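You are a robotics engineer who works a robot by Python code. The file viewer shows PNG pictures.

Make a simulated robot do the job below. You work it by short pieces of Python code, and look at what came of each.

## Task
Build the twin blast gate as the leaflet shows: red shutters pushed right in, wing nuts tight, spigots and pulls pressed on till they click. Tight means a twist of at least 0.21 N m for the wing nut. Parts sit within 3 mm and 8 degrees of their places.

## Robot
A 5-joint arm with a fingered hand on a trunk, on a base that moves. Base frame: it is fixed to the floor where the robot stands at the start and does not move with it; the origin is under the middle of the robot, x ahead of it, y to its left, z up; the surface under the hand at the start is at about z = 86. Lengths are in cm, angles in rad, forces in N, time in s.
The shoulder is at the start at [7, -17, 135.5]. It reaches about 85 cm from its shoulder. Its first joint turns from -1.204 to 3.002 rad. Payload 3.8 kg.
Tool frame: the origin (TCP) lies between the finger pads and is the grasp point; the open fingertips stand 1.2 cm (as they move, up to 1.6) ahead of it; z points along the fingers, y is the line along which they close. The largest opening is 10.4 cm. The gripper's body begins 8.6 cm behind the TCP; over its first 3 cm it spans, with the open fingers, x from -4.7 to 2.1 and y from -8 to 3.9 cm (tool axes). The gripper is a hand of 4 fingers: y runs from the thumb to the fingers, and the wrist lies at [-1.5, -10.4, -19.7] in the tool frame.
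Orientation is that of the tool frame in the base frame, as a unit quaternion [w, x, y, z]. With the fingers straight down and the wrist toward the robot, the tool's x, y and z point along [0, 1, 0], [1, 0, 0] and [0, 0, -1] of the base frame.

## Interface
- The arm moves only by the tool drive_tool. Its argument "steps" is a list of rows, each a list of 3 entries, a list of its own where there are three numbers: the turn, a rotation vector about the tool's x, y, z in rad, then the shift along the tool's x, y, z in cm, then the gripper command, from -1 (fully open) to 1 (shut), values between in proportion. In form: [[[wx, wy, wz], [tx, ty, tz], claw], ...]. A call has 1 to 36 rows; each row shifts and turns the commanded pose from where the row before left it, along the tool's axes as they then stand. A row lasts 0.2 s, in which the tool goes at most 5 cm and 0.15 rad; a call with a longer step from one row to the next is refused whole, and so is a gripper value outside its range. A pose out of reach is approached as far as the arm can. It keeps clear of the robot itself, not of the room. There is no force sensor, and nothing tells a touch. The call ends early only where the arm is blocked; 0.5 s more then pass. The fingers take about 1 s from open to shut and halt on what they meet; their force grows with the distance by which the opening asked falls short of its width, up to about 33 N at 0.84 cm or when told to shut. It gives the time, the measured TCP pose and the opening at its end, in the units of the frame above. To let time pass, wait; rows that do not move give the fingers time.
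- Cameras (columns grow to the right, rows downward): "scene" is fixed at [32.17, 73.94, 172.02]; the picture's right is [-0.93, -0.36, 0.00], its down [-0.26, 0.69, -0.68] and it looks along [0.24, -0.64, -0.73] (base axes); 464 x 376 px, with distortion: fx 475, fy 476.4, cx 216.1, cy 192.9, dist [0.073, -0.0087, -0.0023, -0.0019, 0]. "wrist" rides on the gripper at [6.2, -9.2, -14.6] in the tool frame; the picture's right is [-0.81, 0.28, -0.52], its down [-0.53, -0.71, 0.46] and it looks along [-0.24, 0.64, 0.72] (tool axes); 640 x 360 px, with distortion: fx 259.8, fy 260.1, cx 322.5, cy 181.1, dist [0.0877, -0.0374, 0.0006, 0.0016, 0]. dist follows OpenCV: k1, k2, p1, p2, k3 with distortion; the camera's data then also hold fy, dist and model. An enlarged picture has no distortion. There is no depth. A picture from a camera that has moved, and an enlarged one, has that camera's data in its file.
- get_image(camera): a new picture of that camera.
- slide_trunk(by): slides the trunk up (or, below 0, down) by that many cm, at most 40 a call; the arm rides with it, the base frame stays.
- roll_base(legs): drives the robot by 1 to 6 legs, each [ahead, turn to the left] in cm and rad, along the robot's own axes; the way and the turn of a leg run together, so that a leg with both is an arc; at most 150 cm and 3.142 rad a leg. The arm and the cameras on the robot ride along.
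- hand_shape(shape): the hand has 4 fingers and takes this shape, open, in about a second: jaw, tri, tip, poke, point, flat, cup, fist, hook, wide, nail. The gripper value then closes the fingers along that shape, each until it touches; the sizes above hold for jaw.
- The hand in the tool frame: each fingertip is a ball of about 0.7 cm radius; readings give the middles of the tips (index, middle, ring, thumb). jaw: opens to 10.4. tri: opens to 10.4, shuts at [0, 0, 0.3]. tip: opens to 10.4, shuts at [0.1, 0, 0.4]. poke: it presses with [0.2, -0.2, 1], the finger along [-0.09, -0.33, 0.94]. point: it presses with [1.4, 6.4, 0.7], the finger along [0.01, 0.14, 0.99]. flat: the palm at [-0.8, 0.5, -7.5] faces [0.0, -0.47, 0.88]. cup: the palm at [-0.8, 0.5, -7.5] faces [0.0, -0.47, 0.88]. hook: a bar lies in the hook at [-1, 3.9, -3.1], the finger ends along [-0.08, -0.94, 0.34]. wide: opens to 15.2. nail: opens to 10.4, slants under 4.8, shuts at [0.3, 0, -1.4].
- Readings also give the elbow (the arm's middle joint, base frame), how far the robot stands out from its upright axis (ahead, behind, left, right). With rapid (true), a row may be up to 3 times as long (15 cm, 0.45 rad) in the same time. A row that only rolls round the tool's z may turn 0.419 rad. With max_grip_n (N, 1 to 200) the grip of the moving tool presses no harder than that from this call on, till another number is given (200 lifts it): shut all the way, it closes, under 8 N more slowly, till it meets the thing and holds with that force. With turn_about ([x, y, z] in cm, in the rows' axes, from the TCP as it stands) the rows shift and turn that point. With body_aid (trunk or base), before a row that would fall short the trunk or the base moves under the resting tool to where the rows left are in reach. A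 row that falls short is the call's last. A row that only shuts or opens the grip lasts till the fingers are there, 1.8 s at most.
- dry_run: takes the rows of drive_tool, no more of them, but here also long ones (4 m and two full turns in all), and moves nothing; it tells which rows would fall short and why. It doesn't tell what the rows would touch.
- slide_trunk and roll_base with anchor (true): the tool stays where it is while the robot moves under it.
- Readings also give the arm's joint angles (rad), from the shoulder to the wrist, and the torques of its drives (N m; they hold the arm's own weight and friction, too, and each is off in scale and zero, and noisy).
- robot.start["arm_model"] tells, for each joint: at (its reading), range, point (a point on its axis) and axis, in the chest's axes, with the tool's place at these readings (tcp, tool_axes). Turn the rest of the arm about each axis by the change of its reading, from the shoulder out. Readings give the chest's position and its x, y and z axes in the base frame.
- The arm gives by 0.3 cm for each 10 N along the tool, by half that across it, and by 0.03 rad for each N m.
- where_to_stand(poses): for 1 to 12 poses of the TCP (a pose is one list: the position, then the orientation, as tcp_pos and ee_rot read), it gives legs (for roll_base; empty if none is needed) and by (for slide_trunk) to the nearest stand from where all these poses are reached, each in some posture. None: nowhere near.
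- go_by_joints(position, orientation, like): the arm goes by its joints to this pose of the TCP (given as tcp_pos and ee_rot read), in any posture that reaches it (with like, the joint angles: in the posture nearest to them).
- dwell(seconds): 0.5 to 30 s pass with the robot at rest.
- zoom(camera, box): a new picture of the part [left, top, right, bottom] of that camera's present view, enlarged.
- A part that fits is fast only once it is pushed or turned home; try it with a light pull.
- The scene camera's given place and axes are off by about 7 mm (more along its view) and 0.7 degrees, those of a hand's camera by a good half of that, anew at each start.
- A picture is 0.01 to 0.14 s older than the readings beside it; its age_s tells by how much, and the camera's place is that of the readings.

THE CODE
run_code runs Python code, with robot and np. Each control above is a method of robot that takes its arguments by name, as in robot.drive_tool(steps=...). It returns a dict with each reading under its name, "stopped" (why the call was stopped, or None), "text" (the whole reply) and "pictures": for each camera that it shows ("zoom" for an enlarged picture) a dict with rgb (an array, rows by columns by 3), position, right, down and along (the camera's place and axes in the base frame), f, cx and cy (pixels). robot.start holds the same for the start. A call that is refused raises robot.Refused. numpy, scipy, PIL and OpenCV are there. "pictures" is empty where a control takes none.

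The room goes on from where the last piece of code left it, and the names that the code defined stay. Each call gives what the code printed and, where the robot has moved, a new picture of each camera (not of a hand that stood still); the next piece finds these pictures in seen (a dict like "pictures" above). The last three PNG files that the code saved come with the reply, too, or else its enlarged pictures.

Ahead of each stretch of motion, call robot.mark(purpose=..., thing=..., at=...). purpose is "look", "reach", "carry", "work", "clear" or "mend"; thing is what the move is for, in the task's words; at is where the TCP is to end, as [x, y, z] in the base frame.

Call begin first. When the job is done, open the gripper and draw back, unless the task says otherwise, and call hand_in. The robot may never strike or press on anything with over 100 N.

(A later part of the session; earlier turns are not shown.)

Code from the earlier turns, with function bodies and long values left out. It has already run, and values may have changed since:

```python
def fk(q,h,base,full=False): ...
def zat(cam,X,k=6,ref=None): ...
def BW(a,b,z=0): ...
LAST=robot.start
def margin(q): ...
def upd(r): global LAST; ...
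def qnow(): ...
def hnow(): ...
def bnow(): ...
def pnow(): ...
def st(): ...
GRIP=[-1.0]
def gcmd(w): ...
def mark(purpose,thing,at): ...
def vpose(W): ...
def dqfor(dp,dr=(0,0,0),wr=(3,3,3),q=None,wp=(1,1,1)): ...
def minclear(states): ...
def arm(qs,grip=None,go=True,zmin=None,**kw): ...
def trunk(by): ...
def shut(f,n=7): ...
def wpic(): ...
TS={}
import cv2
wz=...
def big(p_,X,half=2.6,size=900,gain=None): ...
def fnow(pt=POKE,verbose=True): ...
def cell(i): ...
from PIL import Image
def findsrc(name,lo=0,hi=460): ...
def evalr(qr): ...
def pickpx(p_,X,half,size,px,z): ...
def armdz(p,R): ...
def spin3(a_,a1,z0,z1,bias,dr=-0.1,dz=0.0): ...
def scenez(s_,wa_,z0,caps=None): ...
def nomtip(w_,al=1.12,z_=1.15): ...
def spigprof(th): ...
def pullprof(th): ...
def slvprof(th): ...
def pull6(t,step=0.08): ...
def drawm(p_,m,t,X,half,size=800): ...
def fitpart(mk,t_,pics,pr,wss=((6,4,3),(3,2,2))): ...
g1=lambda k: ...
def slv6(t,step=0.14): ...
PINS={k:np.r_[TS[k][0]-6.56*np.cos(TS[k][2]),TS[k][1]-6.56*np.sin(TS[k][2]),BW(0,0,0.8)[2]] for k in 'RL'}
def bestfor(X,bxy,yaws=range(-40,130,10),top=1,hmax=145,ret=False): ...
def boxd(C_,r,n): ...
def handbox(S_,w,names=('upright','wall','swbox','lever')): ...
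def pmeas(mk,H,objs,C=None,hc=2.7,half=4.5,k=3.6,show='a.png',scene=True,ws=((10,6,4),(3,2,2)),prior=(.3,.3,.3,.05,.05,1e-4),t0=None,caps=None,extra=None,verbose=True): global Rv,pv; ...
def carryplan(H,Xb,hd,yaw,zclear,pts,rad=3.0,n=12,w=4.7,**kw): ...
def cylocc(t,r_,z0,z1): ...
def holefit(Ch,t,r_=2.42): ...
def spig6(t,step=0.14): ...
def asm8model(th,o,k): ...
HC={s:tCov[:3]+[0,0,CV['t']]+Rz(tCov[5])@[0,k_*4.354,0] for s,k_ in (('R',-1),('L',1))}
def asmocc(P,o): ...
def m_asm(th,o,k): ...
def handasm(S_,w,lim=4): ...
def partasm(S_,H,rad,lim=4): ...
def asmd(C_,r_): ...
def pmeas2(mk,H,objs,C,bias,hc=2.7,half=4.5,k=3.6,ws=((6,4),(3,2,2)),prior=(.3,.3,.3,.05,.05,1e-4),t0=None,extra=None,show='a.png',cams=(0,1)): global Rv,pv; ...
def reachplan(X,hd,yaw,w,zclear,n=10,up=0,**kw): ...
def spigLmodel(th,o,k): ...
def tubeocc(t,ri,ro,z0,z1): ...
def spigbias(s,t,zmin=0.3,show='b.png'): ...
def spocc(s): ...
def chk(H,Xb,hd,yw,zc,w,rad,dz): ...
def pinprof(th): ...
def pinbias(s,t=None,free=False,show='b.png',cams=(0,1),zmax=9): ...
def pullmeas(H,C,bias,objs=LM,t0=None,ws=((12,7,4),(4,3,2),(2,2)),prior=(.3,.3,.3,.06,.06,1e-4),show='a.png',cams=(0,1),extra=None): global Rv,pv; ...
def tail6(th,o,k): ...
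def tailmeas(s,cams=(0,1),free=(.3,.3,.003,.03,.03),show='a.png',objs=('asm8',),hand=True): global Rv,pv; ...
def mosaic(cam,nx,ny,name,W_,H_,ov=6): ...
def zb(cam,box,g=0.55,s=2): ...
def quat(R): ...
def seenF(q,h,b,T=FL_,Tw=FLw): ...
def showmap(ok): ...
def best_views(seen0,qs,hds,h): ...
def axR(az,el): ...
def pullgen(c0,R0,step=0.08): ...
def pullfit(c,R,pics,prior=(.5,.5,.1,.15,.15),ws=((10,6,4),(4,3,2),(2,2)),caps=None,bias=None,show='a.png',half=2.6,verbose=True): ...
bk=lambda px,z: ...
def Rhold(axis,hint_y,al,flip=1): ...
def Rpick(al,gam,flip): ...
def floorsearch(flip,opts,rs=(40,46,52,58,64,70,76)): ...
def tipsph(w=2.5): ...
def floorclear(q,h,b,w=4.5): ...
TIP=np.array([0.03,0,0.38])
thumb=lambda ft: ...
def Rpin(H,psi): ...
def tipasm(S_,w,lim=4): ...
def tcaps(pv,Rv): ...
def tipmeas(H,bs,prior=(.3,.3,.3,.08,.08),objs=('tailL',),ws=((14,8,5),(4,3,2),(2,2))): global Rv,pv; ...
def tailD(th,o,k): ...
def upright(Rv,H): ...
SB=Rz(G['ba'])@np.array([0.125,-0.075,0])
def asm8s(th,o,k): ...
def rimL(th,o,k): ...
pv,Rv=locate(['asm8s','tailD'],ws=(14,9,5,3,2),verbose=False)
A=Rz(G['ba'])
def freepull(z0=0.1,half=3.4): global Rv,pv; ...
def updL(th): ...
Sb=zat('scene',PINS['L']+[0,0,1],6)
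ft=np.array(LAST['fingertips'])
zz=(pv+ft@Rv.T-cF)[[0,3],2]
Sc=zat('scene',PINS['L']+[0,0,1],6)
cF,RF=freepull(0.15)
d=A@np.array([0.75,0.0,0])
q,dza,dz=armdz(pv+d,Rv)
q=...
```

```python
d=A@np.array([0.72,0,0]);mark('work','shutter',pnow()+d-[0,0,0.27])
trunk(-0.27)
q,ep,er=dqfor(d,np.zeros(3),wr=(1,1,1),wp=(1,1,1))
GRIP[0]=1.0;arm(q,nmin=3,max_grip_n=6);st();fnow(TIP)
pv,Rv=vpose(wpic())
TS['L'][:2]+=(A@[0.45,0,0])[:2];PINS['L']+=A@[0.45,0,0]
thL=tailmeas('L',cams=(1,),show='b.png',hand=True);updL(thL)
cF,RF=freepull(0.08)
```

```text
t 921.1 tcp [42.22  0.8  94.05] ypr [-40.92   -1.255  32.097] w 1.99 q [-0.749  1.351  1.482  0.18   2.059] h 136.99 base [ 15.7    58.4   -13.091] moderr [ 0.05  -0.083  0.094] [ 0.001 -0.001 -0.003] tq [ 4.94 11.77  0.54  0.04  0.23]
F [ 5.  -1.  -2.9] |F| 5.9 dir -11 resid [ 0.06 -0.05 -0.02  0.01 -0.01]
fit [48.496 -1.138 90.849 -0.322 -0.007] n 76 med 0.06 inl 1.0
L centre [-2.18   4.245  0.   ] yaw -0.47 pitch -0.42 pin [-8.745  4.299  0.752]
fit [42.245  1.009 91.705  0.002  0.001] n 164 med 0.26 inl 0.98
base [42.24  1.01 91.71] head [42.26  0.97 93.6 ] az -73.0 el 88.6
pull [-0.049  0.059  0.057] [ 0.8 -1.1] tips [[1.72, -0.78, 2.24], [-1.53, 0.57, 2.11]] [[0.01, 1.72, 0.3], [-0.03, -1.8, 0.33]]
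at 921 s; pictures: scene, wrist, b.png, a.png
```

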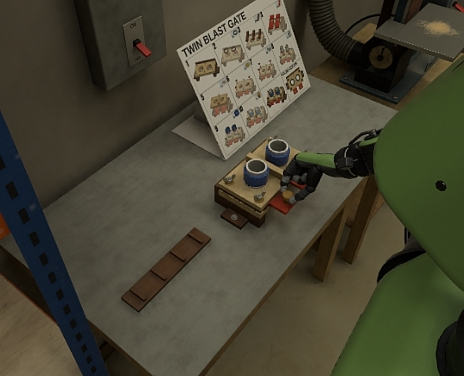

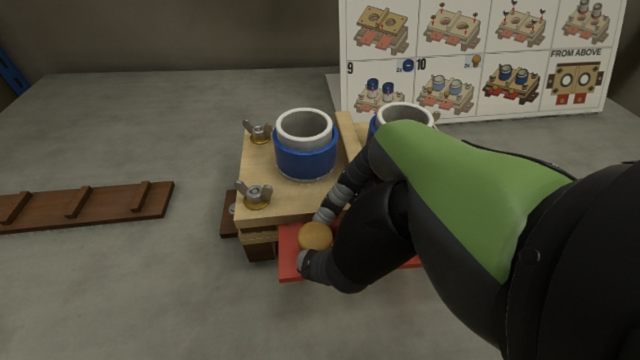

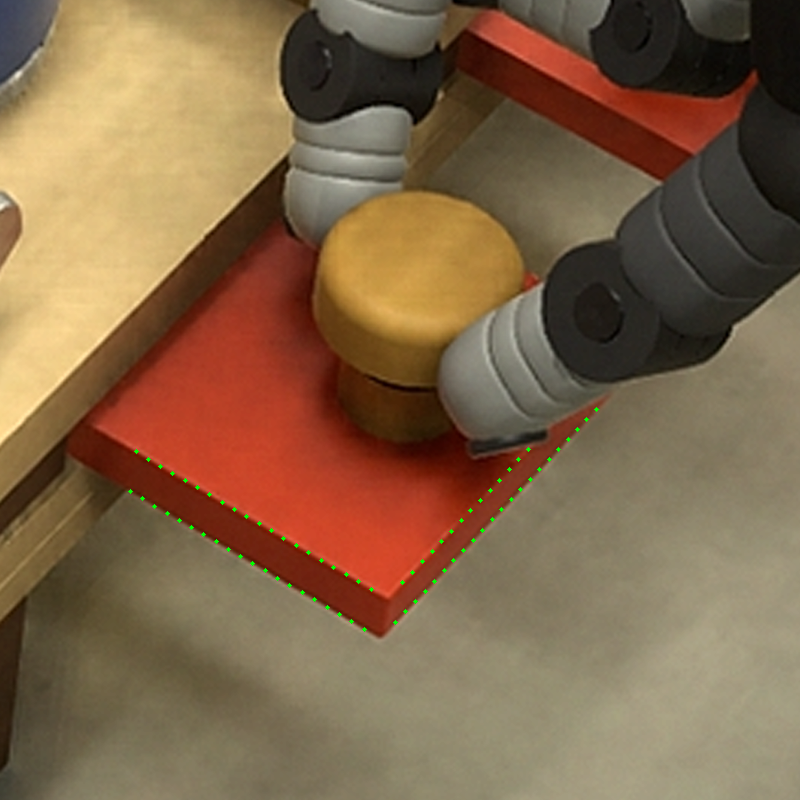

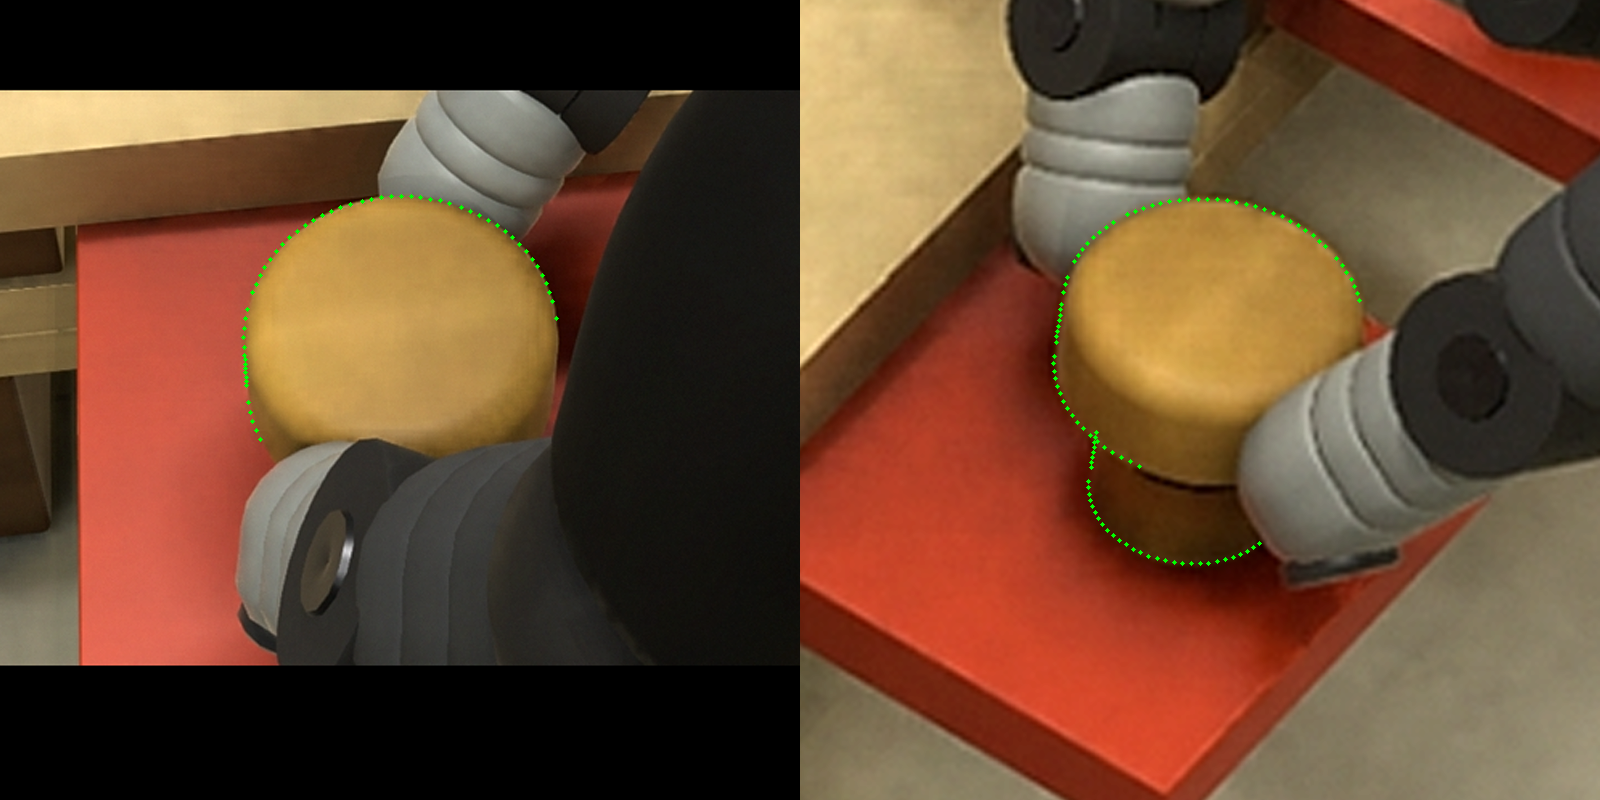

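```python
print(tipasm([(qnow(),hnow()+z,bnow()) for z in (0.3,1,2,4,6,10)],2.9))
mark('clear','pull',pnow()+[0,0,10])
q,ep,er=dqfor(A@np.array([-0.15,0,0.25]),np.zeros(3),wr=(1,1,1),wp=(1,1,1))
rows=arm(q,go=False,nmin=2);g=gcmd(2.9);rows=[[[0,0,0],[0,0,0],g]]+[[r[0],r[1],g] for r in rows]
GRIP[0]=g;upd(robot.drive_tool(steps=rows,max_grip_n=15));st()
assert LAST['grip_width']>2.6
trunk(10);st()
pv,Rv=vpose(wpic())
thL=tailmeas('L',cams=(1,),show='b.png',hand=True);updL(thL)
thR=tailmeas('R',cams=(1,),show='c.png',hand=True)
X=BW(-2,0,3)
Image.fromarray(big(zat('scene',X,4),X,14,1100)[0]).save('a.png')
```

```text
{'cover': 0.4, 'bar': 1.1, 'tails': 1.5, 'nuts': 3.1, 'spigR': 3.5, 'spigL': 2.0, 'pullR': 1.6}
2 rows ({}, 'tcp z 94.0..94.2')
dry: every row is in reach
t 923.2 tcp [42.19  0.95 94.25] ypr [-40.414  -0.602  32.593] w 2.62 q [-0.756  1.36   1.477  0.201  2.073] h 137.23 base [ 15.79  58.31 -13.08] moderr [ 0.002 -0.009 -0.085] [-0.001  0.001 -0.002] tq [ 3.21 12.13  0.25  0.22  0.18]
t 924.9 tcp [ 42.04   1.02 104.32] ypr [-40.253  -0.592  32.753] w 2.62 q [-0.756  1.361  1.477  0.201  2.075] h 147.22 base [ 15.79   58.36  -13.079] moderr [-0.174  0.022 -0.035] [ 0.001 -0.001  0.001] tq [ 3.79 11.93  0.21  0.32  0.27]
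fit [48.496 -1.118 90.849 -0.318  0.001] n 95 med 0.07 inl 1.0
L centre [-2.186  4.265  0.   ] yaw -0.25 pitch 0.08 pin [-8.744  4.294  0.81 ]
fit [45.79  -9.382 90.849 -0.328 -0.   ] n 94 med 0.04 inl 1.0
R centre [-2.207 -4.431  0.   ] yaw -0.79 pitch -0.01 pin [-8.767 -4.34   0.799]
at 925 s; pictures: scene, wrist, b.png, c.png, a.png
```

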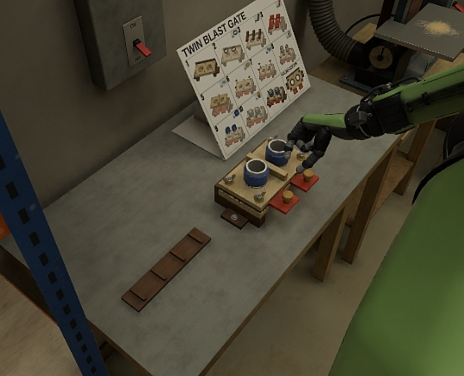

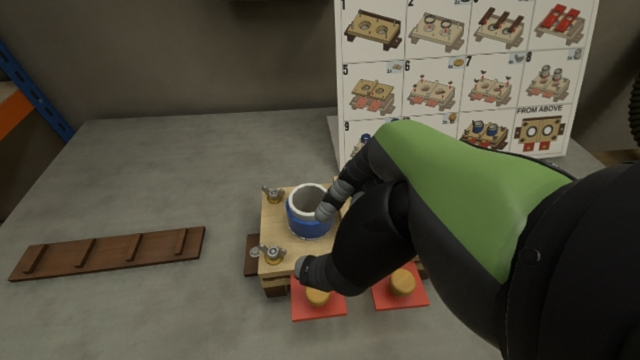

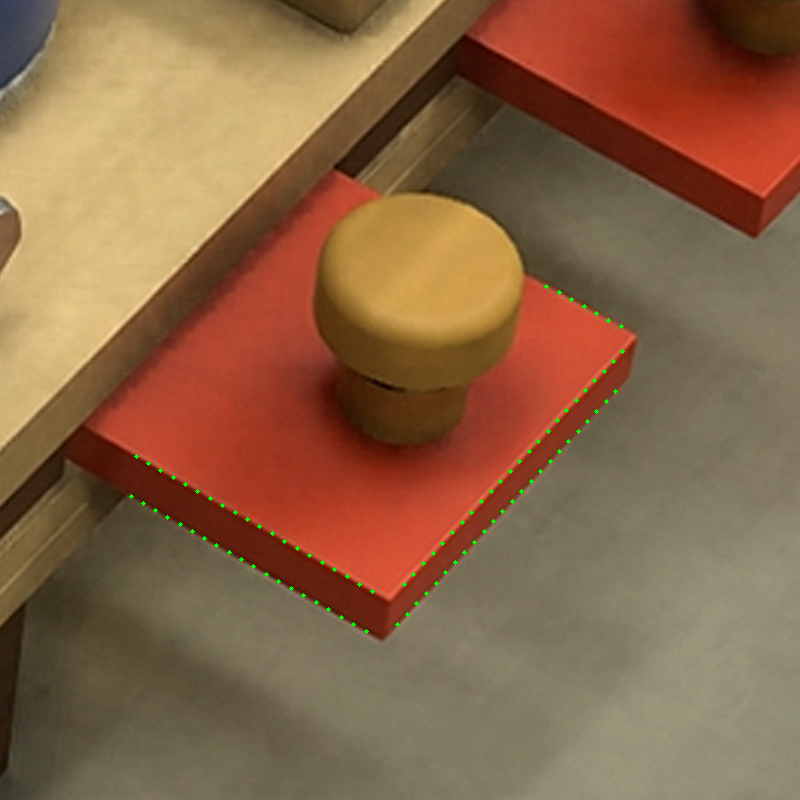

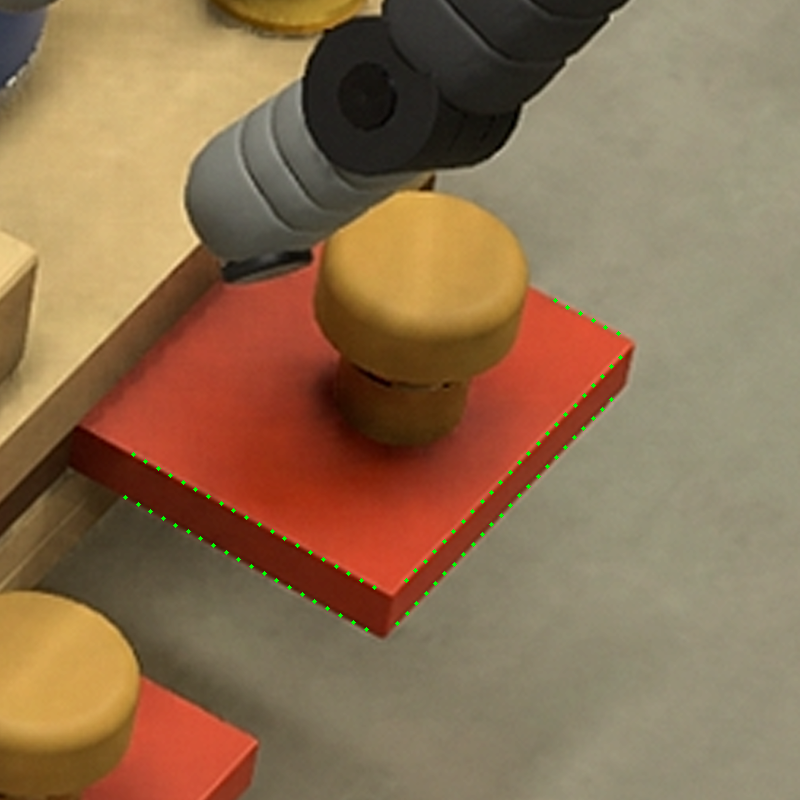

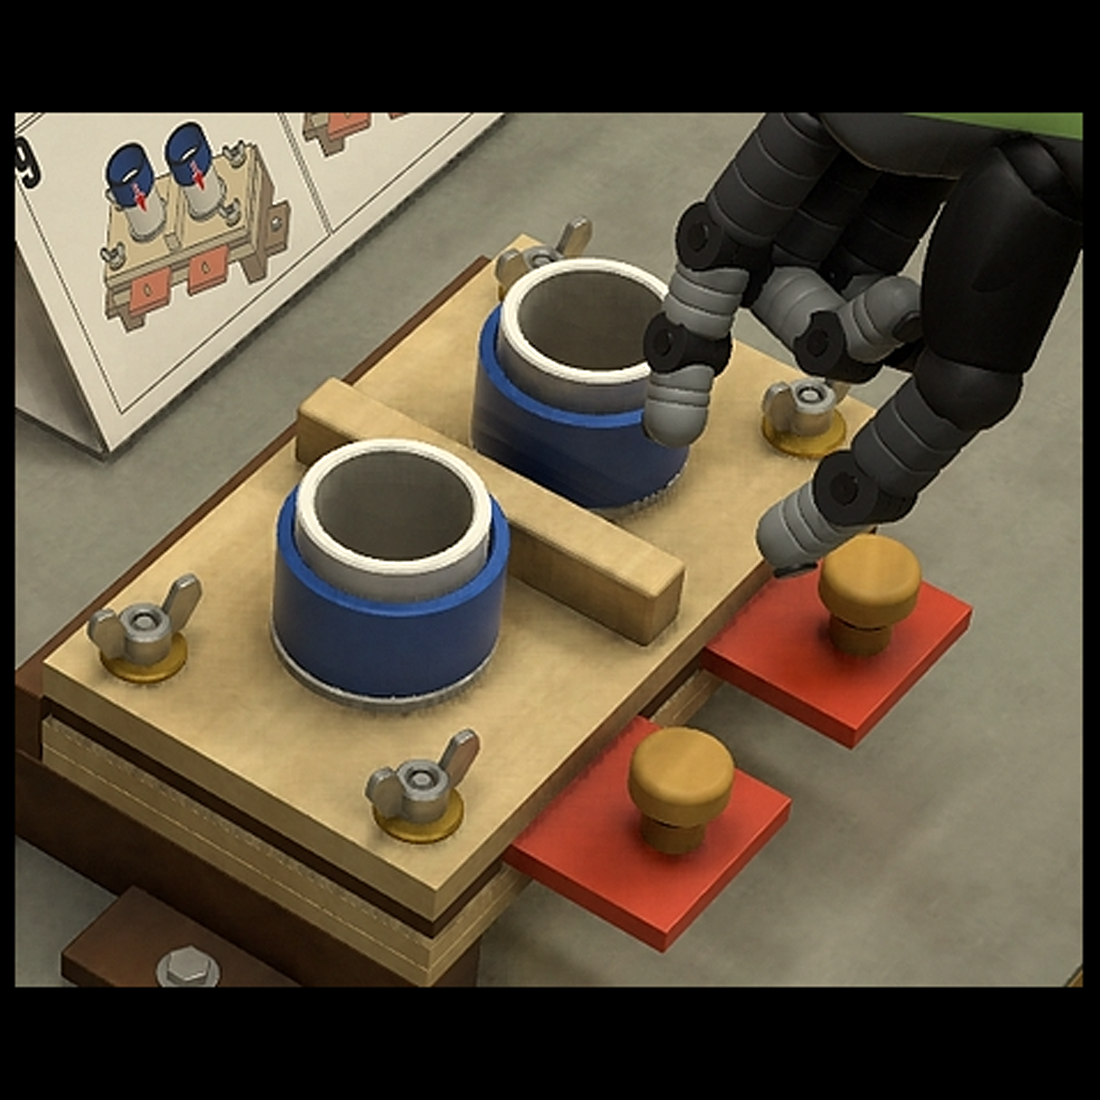

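```python
TS['R']=np.r_[thR[:2],thR[3]];PINS['R']=np.r_[TS['R'][0]-6.56*np.cos(TS['R'][2]),TS['R'][1]-6.56*np.sin(TS['R'][2]),PINS['R'][2]]
W=wpic();pv,Rv=vpose(W);cp=tcaps(pv,Rv)
for s in 'RL':
    for k in range(2):
        c_,R_=pullfit(PINS[s].copy(),np.eye(3),[zat('scene',PINS[s]+[0,0,1.3],6)],prior=(.003,.003,.3,.003,.003),ws=((8,6),(4,3,2),(2,2)),caps=[cp],bias=[np.zeros(3)],half=3.0,show=None)
        print(s,(A.T@(c_-PINS[s])).round(3))
ims=[]
for box in ([335,0,465,75],[465,0,595,75],[335,52,465,127],[450,90,580,165]):
    r=robot.zoom(camera='wrist',box=box);ims.append(cv2.resize(r['pictures']['zoom']['rgb'],(800,460)))
Image.fromarray(np.vstack([np.hstack(ims[:2]),np.hstack(ims[2:])])).save('a.png')
r=robot.zoom(camera='scene',box=[165,0,325,165]);Image.fromarray(cv2.resize(r['pictures']['zoom']['rgb'],None,fx=2.4,fy=2.4,interpolation=cv2.INTER_CUBIC)).save('b.png')
```

```text
fit [39.584 -7.27  91.686  0.002 -0.   ] n 123 med 0.2 inl 0.97
base [39.58 -7.27 91.69] head [39.59 -7.28 93.59] az -75.9 el 89.7
R [0.004 0.002 0.037]
fit [39.584 -7.27  91.686  0.002 -0.   ] n 118 med 0.18 inl 0.99
base [39.58 -7.27 91.69] head [39.59 -7.28 93.59] az -75.7 el 89.7
R [0.004 0.002 0.037]
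fit [42.269  0.936 91.691  0.003  0.   ] n 153 med 0.18 inl 0.97
base [42.27  0.94 91.69] head [42.28  0.92 93.59] az -64.1 el 89.5
L [0.003 0.002 0.042]
fit [42.268  0.936 91.693  0.003  0.001] n 154 med 0.18 inl 0.97
base [42.27  0.94 91.69] head [42.28  0.92 93.59] az -57.8 el 89.6
L [0.002 0.001 0.045]
at 925 s; pictures: a.png, b.png
```

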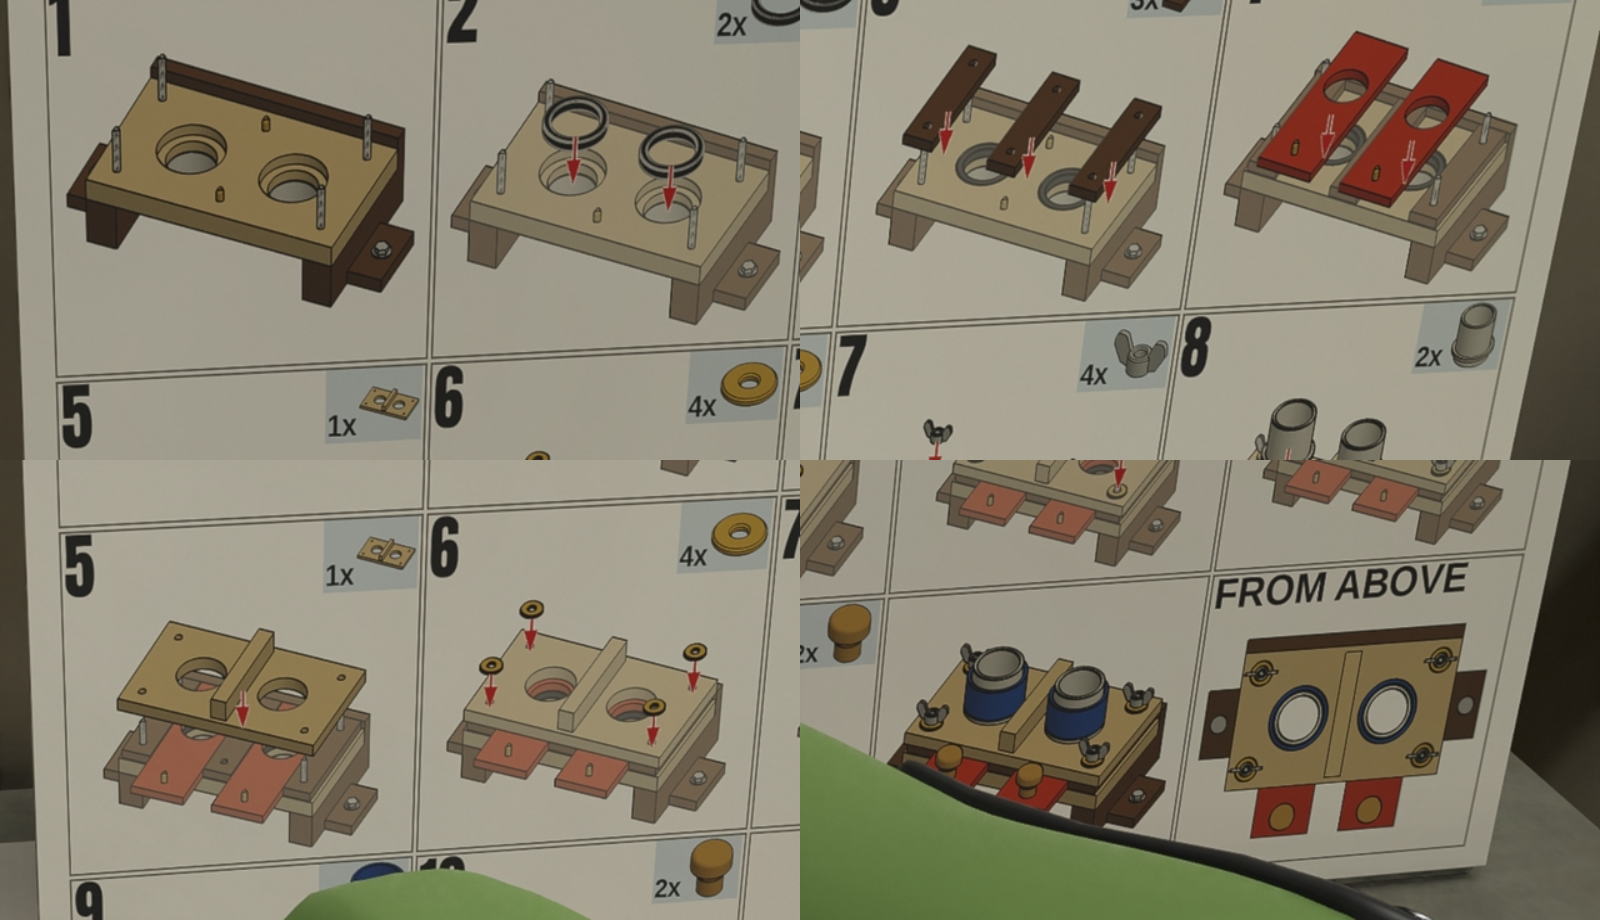

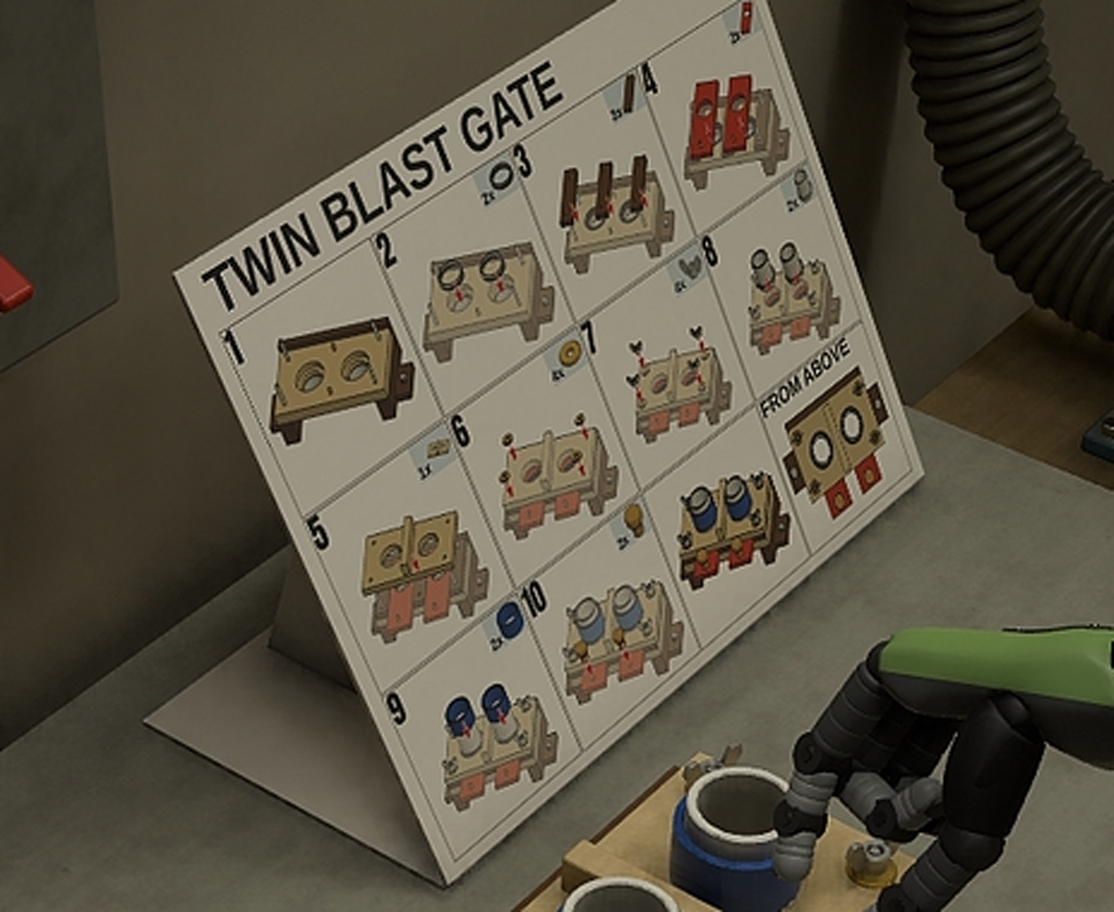

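```python
for dv in ([-12,-2,3],[-12,-6,3],[-10,-8,4],[-14,0,0]):
    q,ep,er=dqfor(A@np.array(dv,float),np.zeros(3),wr=(10,10,10),wp=(1,1,0.5))
    Q=[qnow()+(q-qnow())*t for t in np.linspace(0,1,9)];S_=[(x,hnow(),bnow()) for x in Q]
    print(dv,q.round(2),round(margin(q),2),ep.round(1),er.round(0),minclear(S_),tipasm(S_,10.4,lim=8),[fk(*s)[0].round(1).tolist() for s in S_[::4]])
```

```text
[-12, -2, 3] [-0.88  1.28  1.16  0.82  2.  ] 0.28 [-0.4  0.7  4.3] [-12.   1. -11.] (np.float64(24.689616091631255), 'leaflet') {'bar': 7.3, 'spigR': 7.1, 'spigL': 5.7} [[42.2, 1.0, 104.4], [36.8, 1.4, 103.0], [30.6, 2.1, 103.0]]
[-12, -6, 3] [-0.85  1.29  1.03  0.9   2.01] 0.3 [-0.3  0.7  3.3] [-10.   1.  -9.] (np.float64(24.689616091631255), 'leaflet') {'bar': 7.6, 'spigR': 6.7, 'spigL': 5.8} [[42.2, 1.0, 104.4], [36.2, -0.8, 103.5], [29.2, -1.7, 104.1]]
[-10, -8, 4] [-0.82  1.33  0.98  0.9   2.05] 0.33 [-0.2  0.6  2.6] [-8.  1. -8.] (np.float64(24.689616091631255), 'leaflet') {'spigR': 6.7, 'spigL': 6.0} [[42.2, 1.0, 104.4], [36.8, -2.1, 104.3], [30.5, -4.2, 105.7]]
[-14, 0, 0] [-0.9   1.22  1.24  0.71  1.93] 0.25 [-0.4  0.6  4.2] [-11.   0. -10.] (np.float64(24.689616091631255), 'leaflet') {'bar': 6.6, 'tails': 7.8, 'nuts': 7.7, 'spigR': 7.1, 'spigL': 5.3} [[42.2, 1.0, 104.4], [36.0, 2.7, 101.6], [29.3, 4.8, 100.1]]
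at 925 s; pictures: none, as the robot has not moved
```

```python
q,ep,er=dqfor(A@np.array([-13.,-9,5]),np.zeros(3),wr=(10,10,10),wp=(1,1,0.7))
Q=np.array([qnow()+(q-qnow())*t for t in np.linspace(0,1,7)[1:]]);S_=[(x,hnow(),bnow()) for x in Q]
cl=tipasm(S_,10.4,lim=99);print(q.round(2),margin(q),min(cl.values()),[fk(*s)[0].round(1).tolist() for s in S_])
assert min(cl.values())>4 and margin(q)>0.2
mark('clear','twin blast gate',fk(q,hnow(),bnow())[0])
arm(Q,grip=-1.0,zmin=102);st()
W=wpic();pv,Rv=vpose(W)
thL=tailmeas('L',cams=(1,),show='c.png',hand=False);thR=tailmeas('R',cams=(1,),show='c.png',hand=False)
X=BW(-2,0,2)
Image.fromarray(big(zat('scene',X,3.6),X,14,1100)[0]).save('a.png')
Image.fromarray(big(wz(W,X,3),X,14,1100)[0]).save('b.png')
Image.fromarray(np.hstack([cv2.resize(p['rgb'],None,fx=1.8,fy=1.8,interpolation=cv2.INTER_CUBIC) for p in (robot.start['pictures']['scene'],robot.get_image(camera='scene')['pictures']['scene'])])).save('c.png')
```

```text
[-0.83  1.32  0.85  1.11  2.05] 0.32314661330156447 6.3 [[40.2, -0.3, 104.2], [37.9, -1.5, 104.4], [35.4, -2.5, 104.8], [32.8, -3.4, 105.5], [30.1, -4.0, 106.5], [27.2, -4.5, 107.7]]
t 926.8 tcp [ 27.08  -4.47 107.77] ypr [-29.384   3.724  43.679] w 9.87 q [-0.829  1.321  0.85   1.115  2.049] h 147.22 base [ 15.78   58.39  -13.079] moderr [-0.103  0.02   0.039] [0.    0.001 0.   ] tq [ 0.18 12.74 -1.57  0.38  0.24]
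fit [48.485 -1.106 90.849 -0.318  0.002] n 95 med 0.06 inl 1.0
L centre [-2.2    4.273  0.   ] yaw -0.23 pitch 0.12 pin [-8.759  4.299  0.813]
fit [45.775 -9.359 90.849 -0.328  0.001] n 94 med 0.04 inl 1.0
R centre [-2.229 -4.414  0.   ] yaw -0.80 pitch 0.07 pin [-8.787 -4.322  0.808]
at 927 s; pictures: scene, wrist, a.png, b.png, c.png
```

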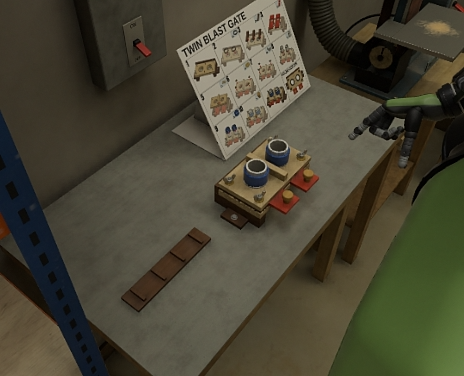

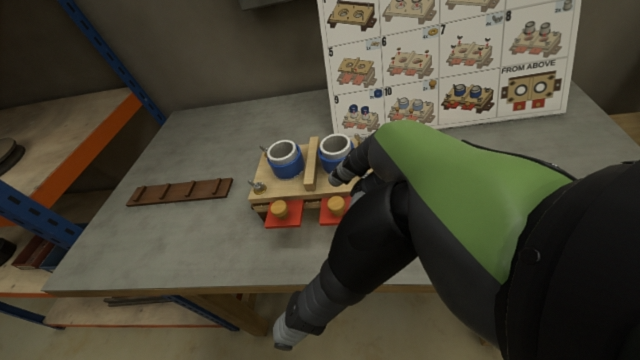

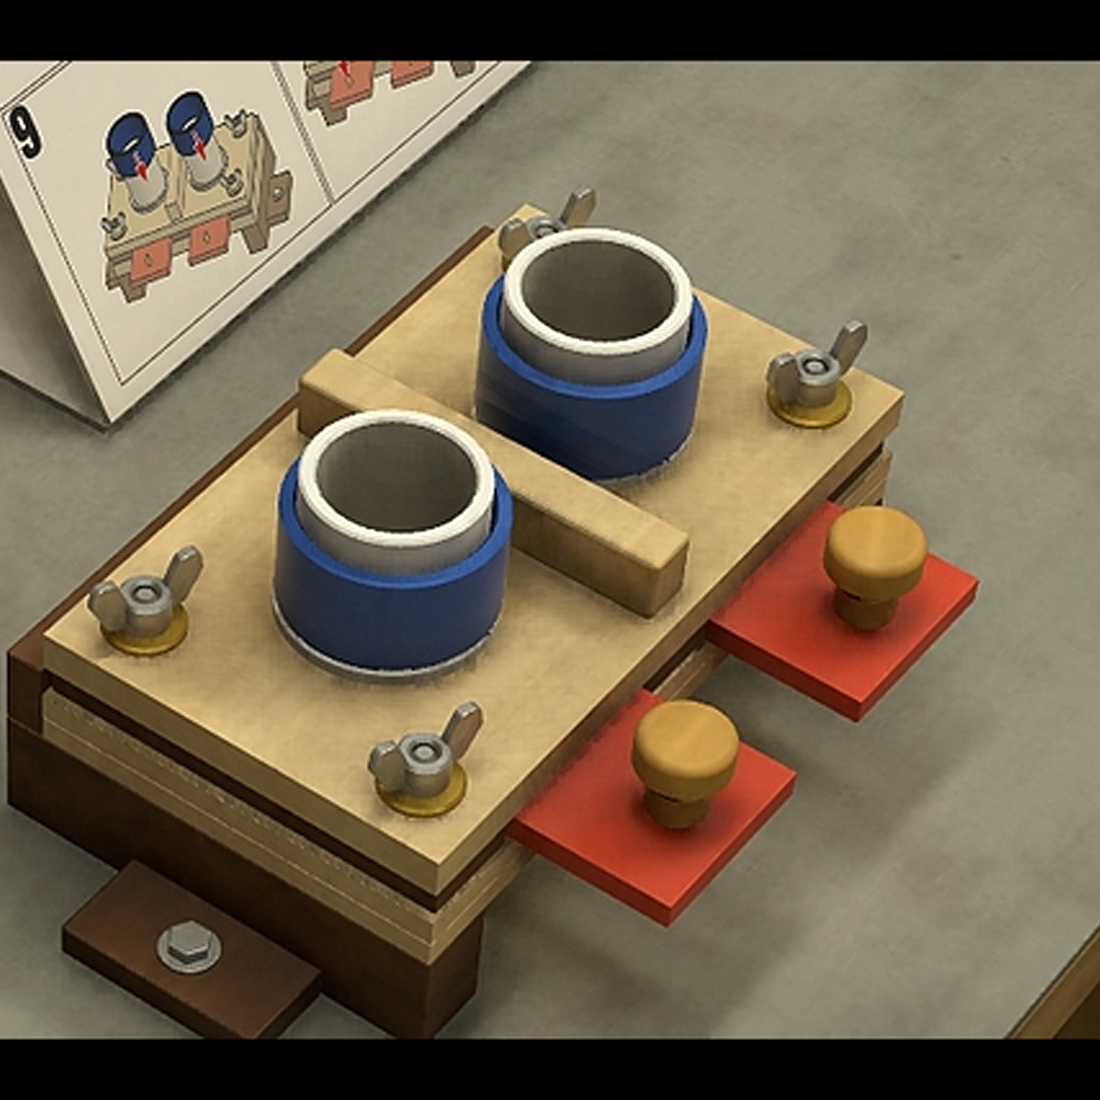

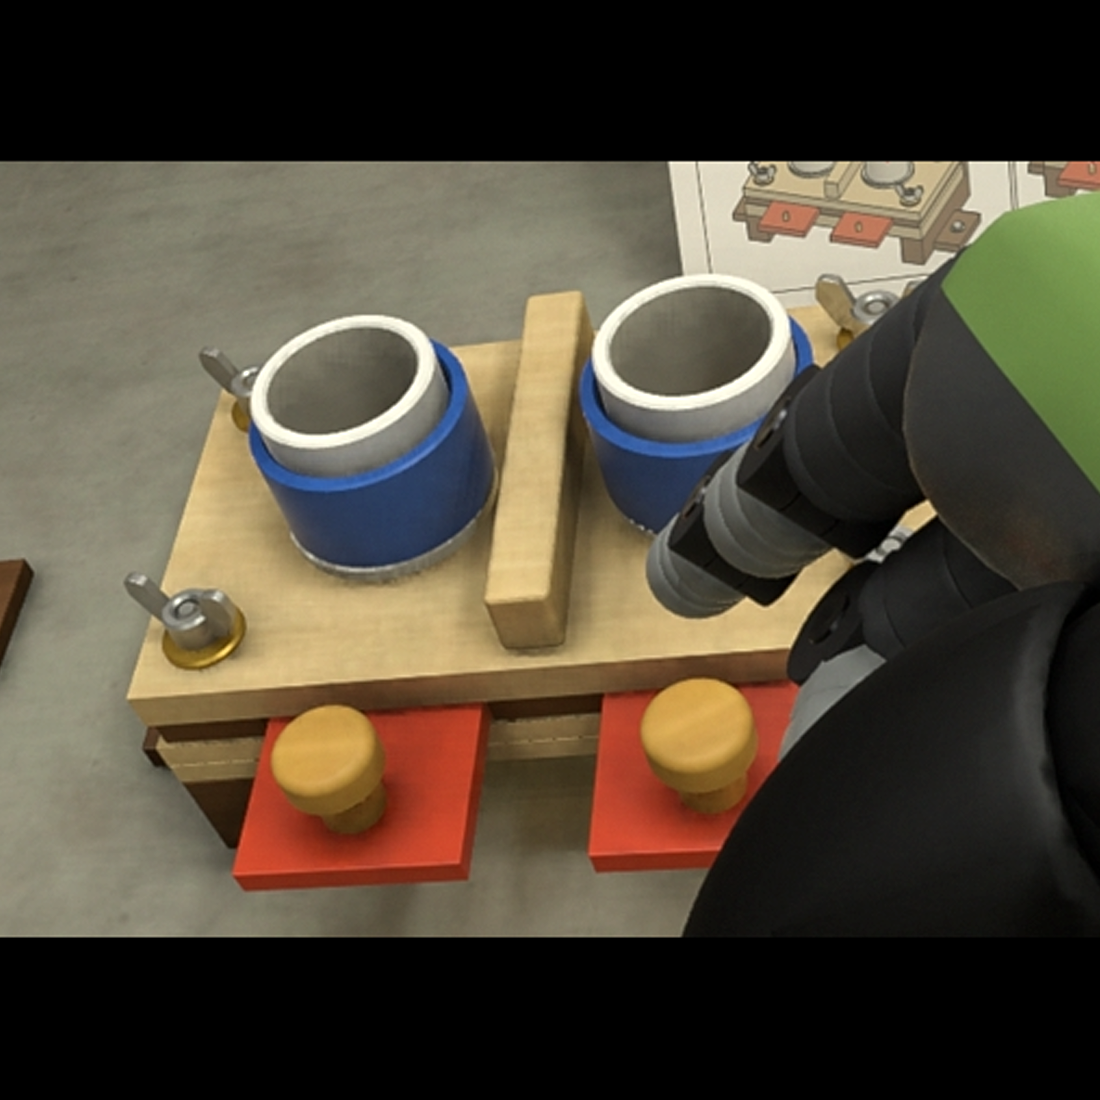

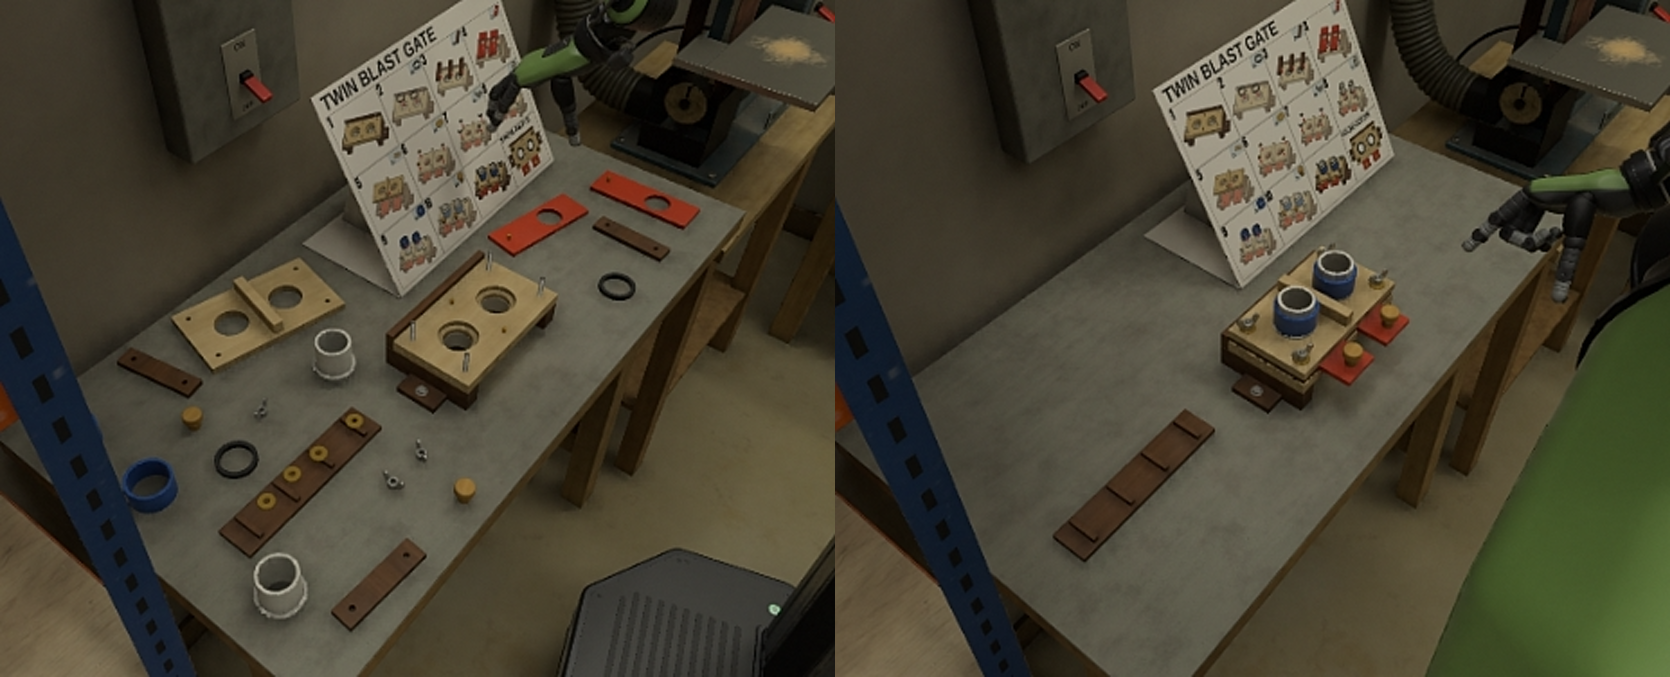

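```python
def ringfit(s,r,z,half):
    X=HC[s]+SB+[0,0,z];p_=zat('scene',HC[s]+[0,0,2.3],6)
    return p_
ims=[]
for s in 'LR':
    p_=zat('scene',HC[s]+[0,0,2.3],6);im,M=big(p_,HC[s]+[0,0,2.3],4.6,800)
    ims.append(im)
Image.fromarray(np.hstack(ims)).save('a.png')
print(findsrc('slv6',0,700)[1]);print(findsrc('pmeas',0,700)[1][:1500])
```

```text
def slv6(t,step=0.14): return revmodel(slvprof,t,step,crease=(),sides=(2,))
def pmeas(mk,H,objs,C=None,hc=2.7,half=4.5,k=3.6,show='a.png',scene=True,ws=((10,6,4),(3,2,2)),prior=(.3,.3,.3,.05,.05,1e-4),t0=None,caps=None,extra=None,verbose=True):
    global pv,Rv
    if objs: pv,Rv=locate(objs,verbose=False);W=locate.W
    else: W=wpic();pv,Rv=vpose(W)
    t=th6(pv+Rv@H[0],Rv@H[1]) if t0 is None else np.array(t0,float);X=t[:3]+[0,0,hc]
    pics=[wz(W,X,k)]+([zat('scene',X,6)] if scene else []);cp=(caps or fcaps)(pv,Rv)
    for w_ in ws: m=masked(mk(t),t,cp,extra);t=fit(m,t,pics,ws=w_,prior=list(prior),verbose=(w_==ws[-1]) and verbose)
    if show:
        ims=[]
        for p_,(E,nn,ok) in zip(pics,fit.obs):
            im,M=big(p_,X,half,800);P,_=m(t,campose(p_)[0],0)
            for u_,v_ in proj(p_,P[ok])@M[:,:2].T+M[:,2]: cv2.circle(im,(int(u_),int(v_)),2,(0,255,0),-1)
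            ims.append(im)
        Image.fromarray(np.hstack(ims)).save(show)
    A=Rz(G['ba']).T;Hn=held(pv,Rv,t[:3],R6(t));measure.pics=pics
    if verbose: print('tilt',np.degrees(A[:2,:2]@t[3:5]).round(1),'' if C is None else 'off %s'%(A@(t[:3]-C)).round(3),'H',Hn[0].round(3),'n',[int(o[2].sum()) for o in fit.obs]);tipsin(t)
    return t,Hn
at 927 s; pictures: a.png
```

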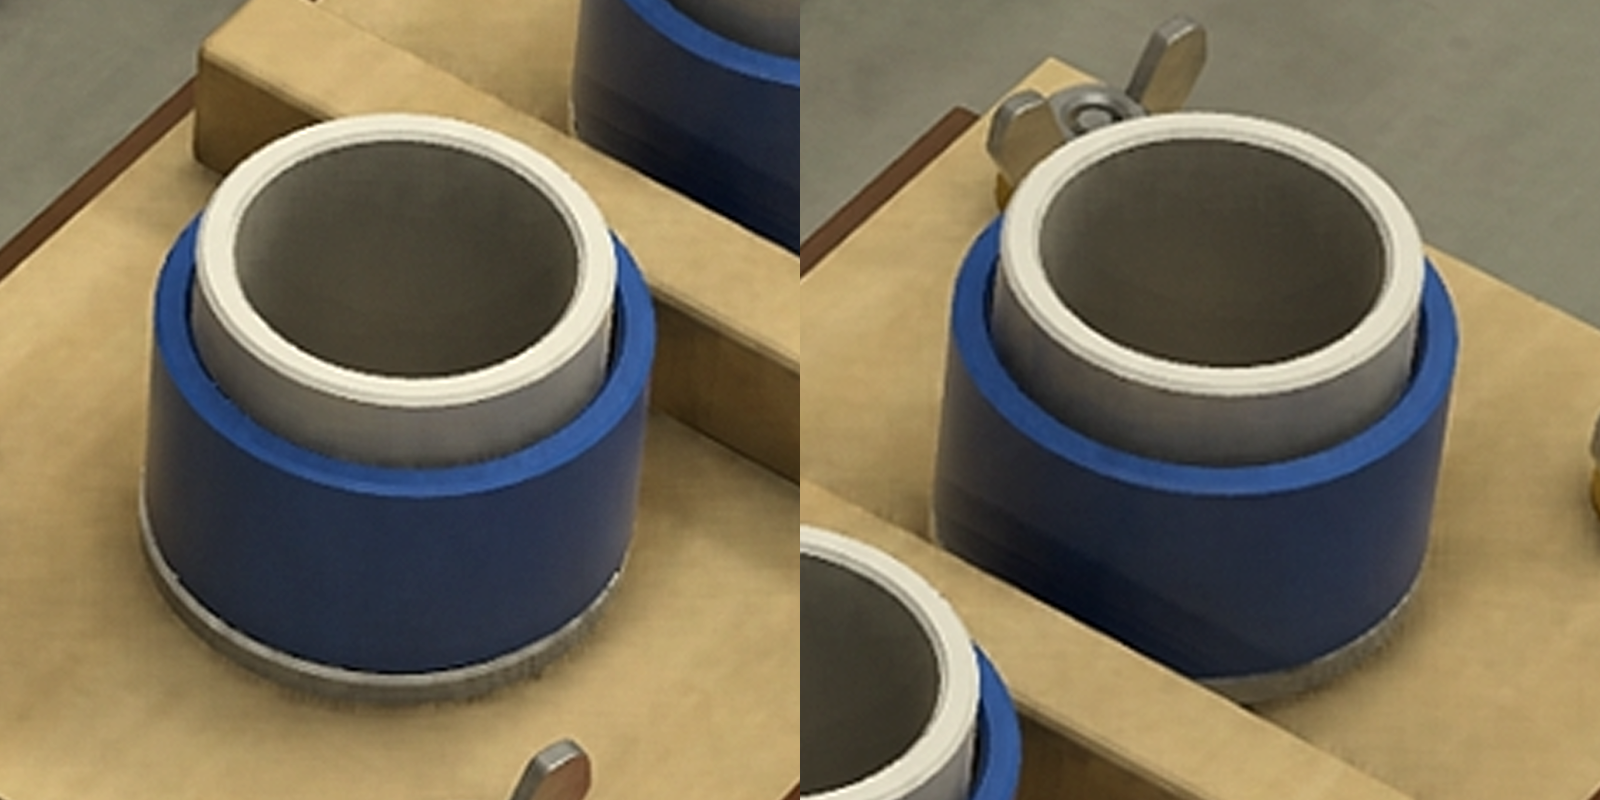

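Request:
hand_in()

```text
Handed in.
```

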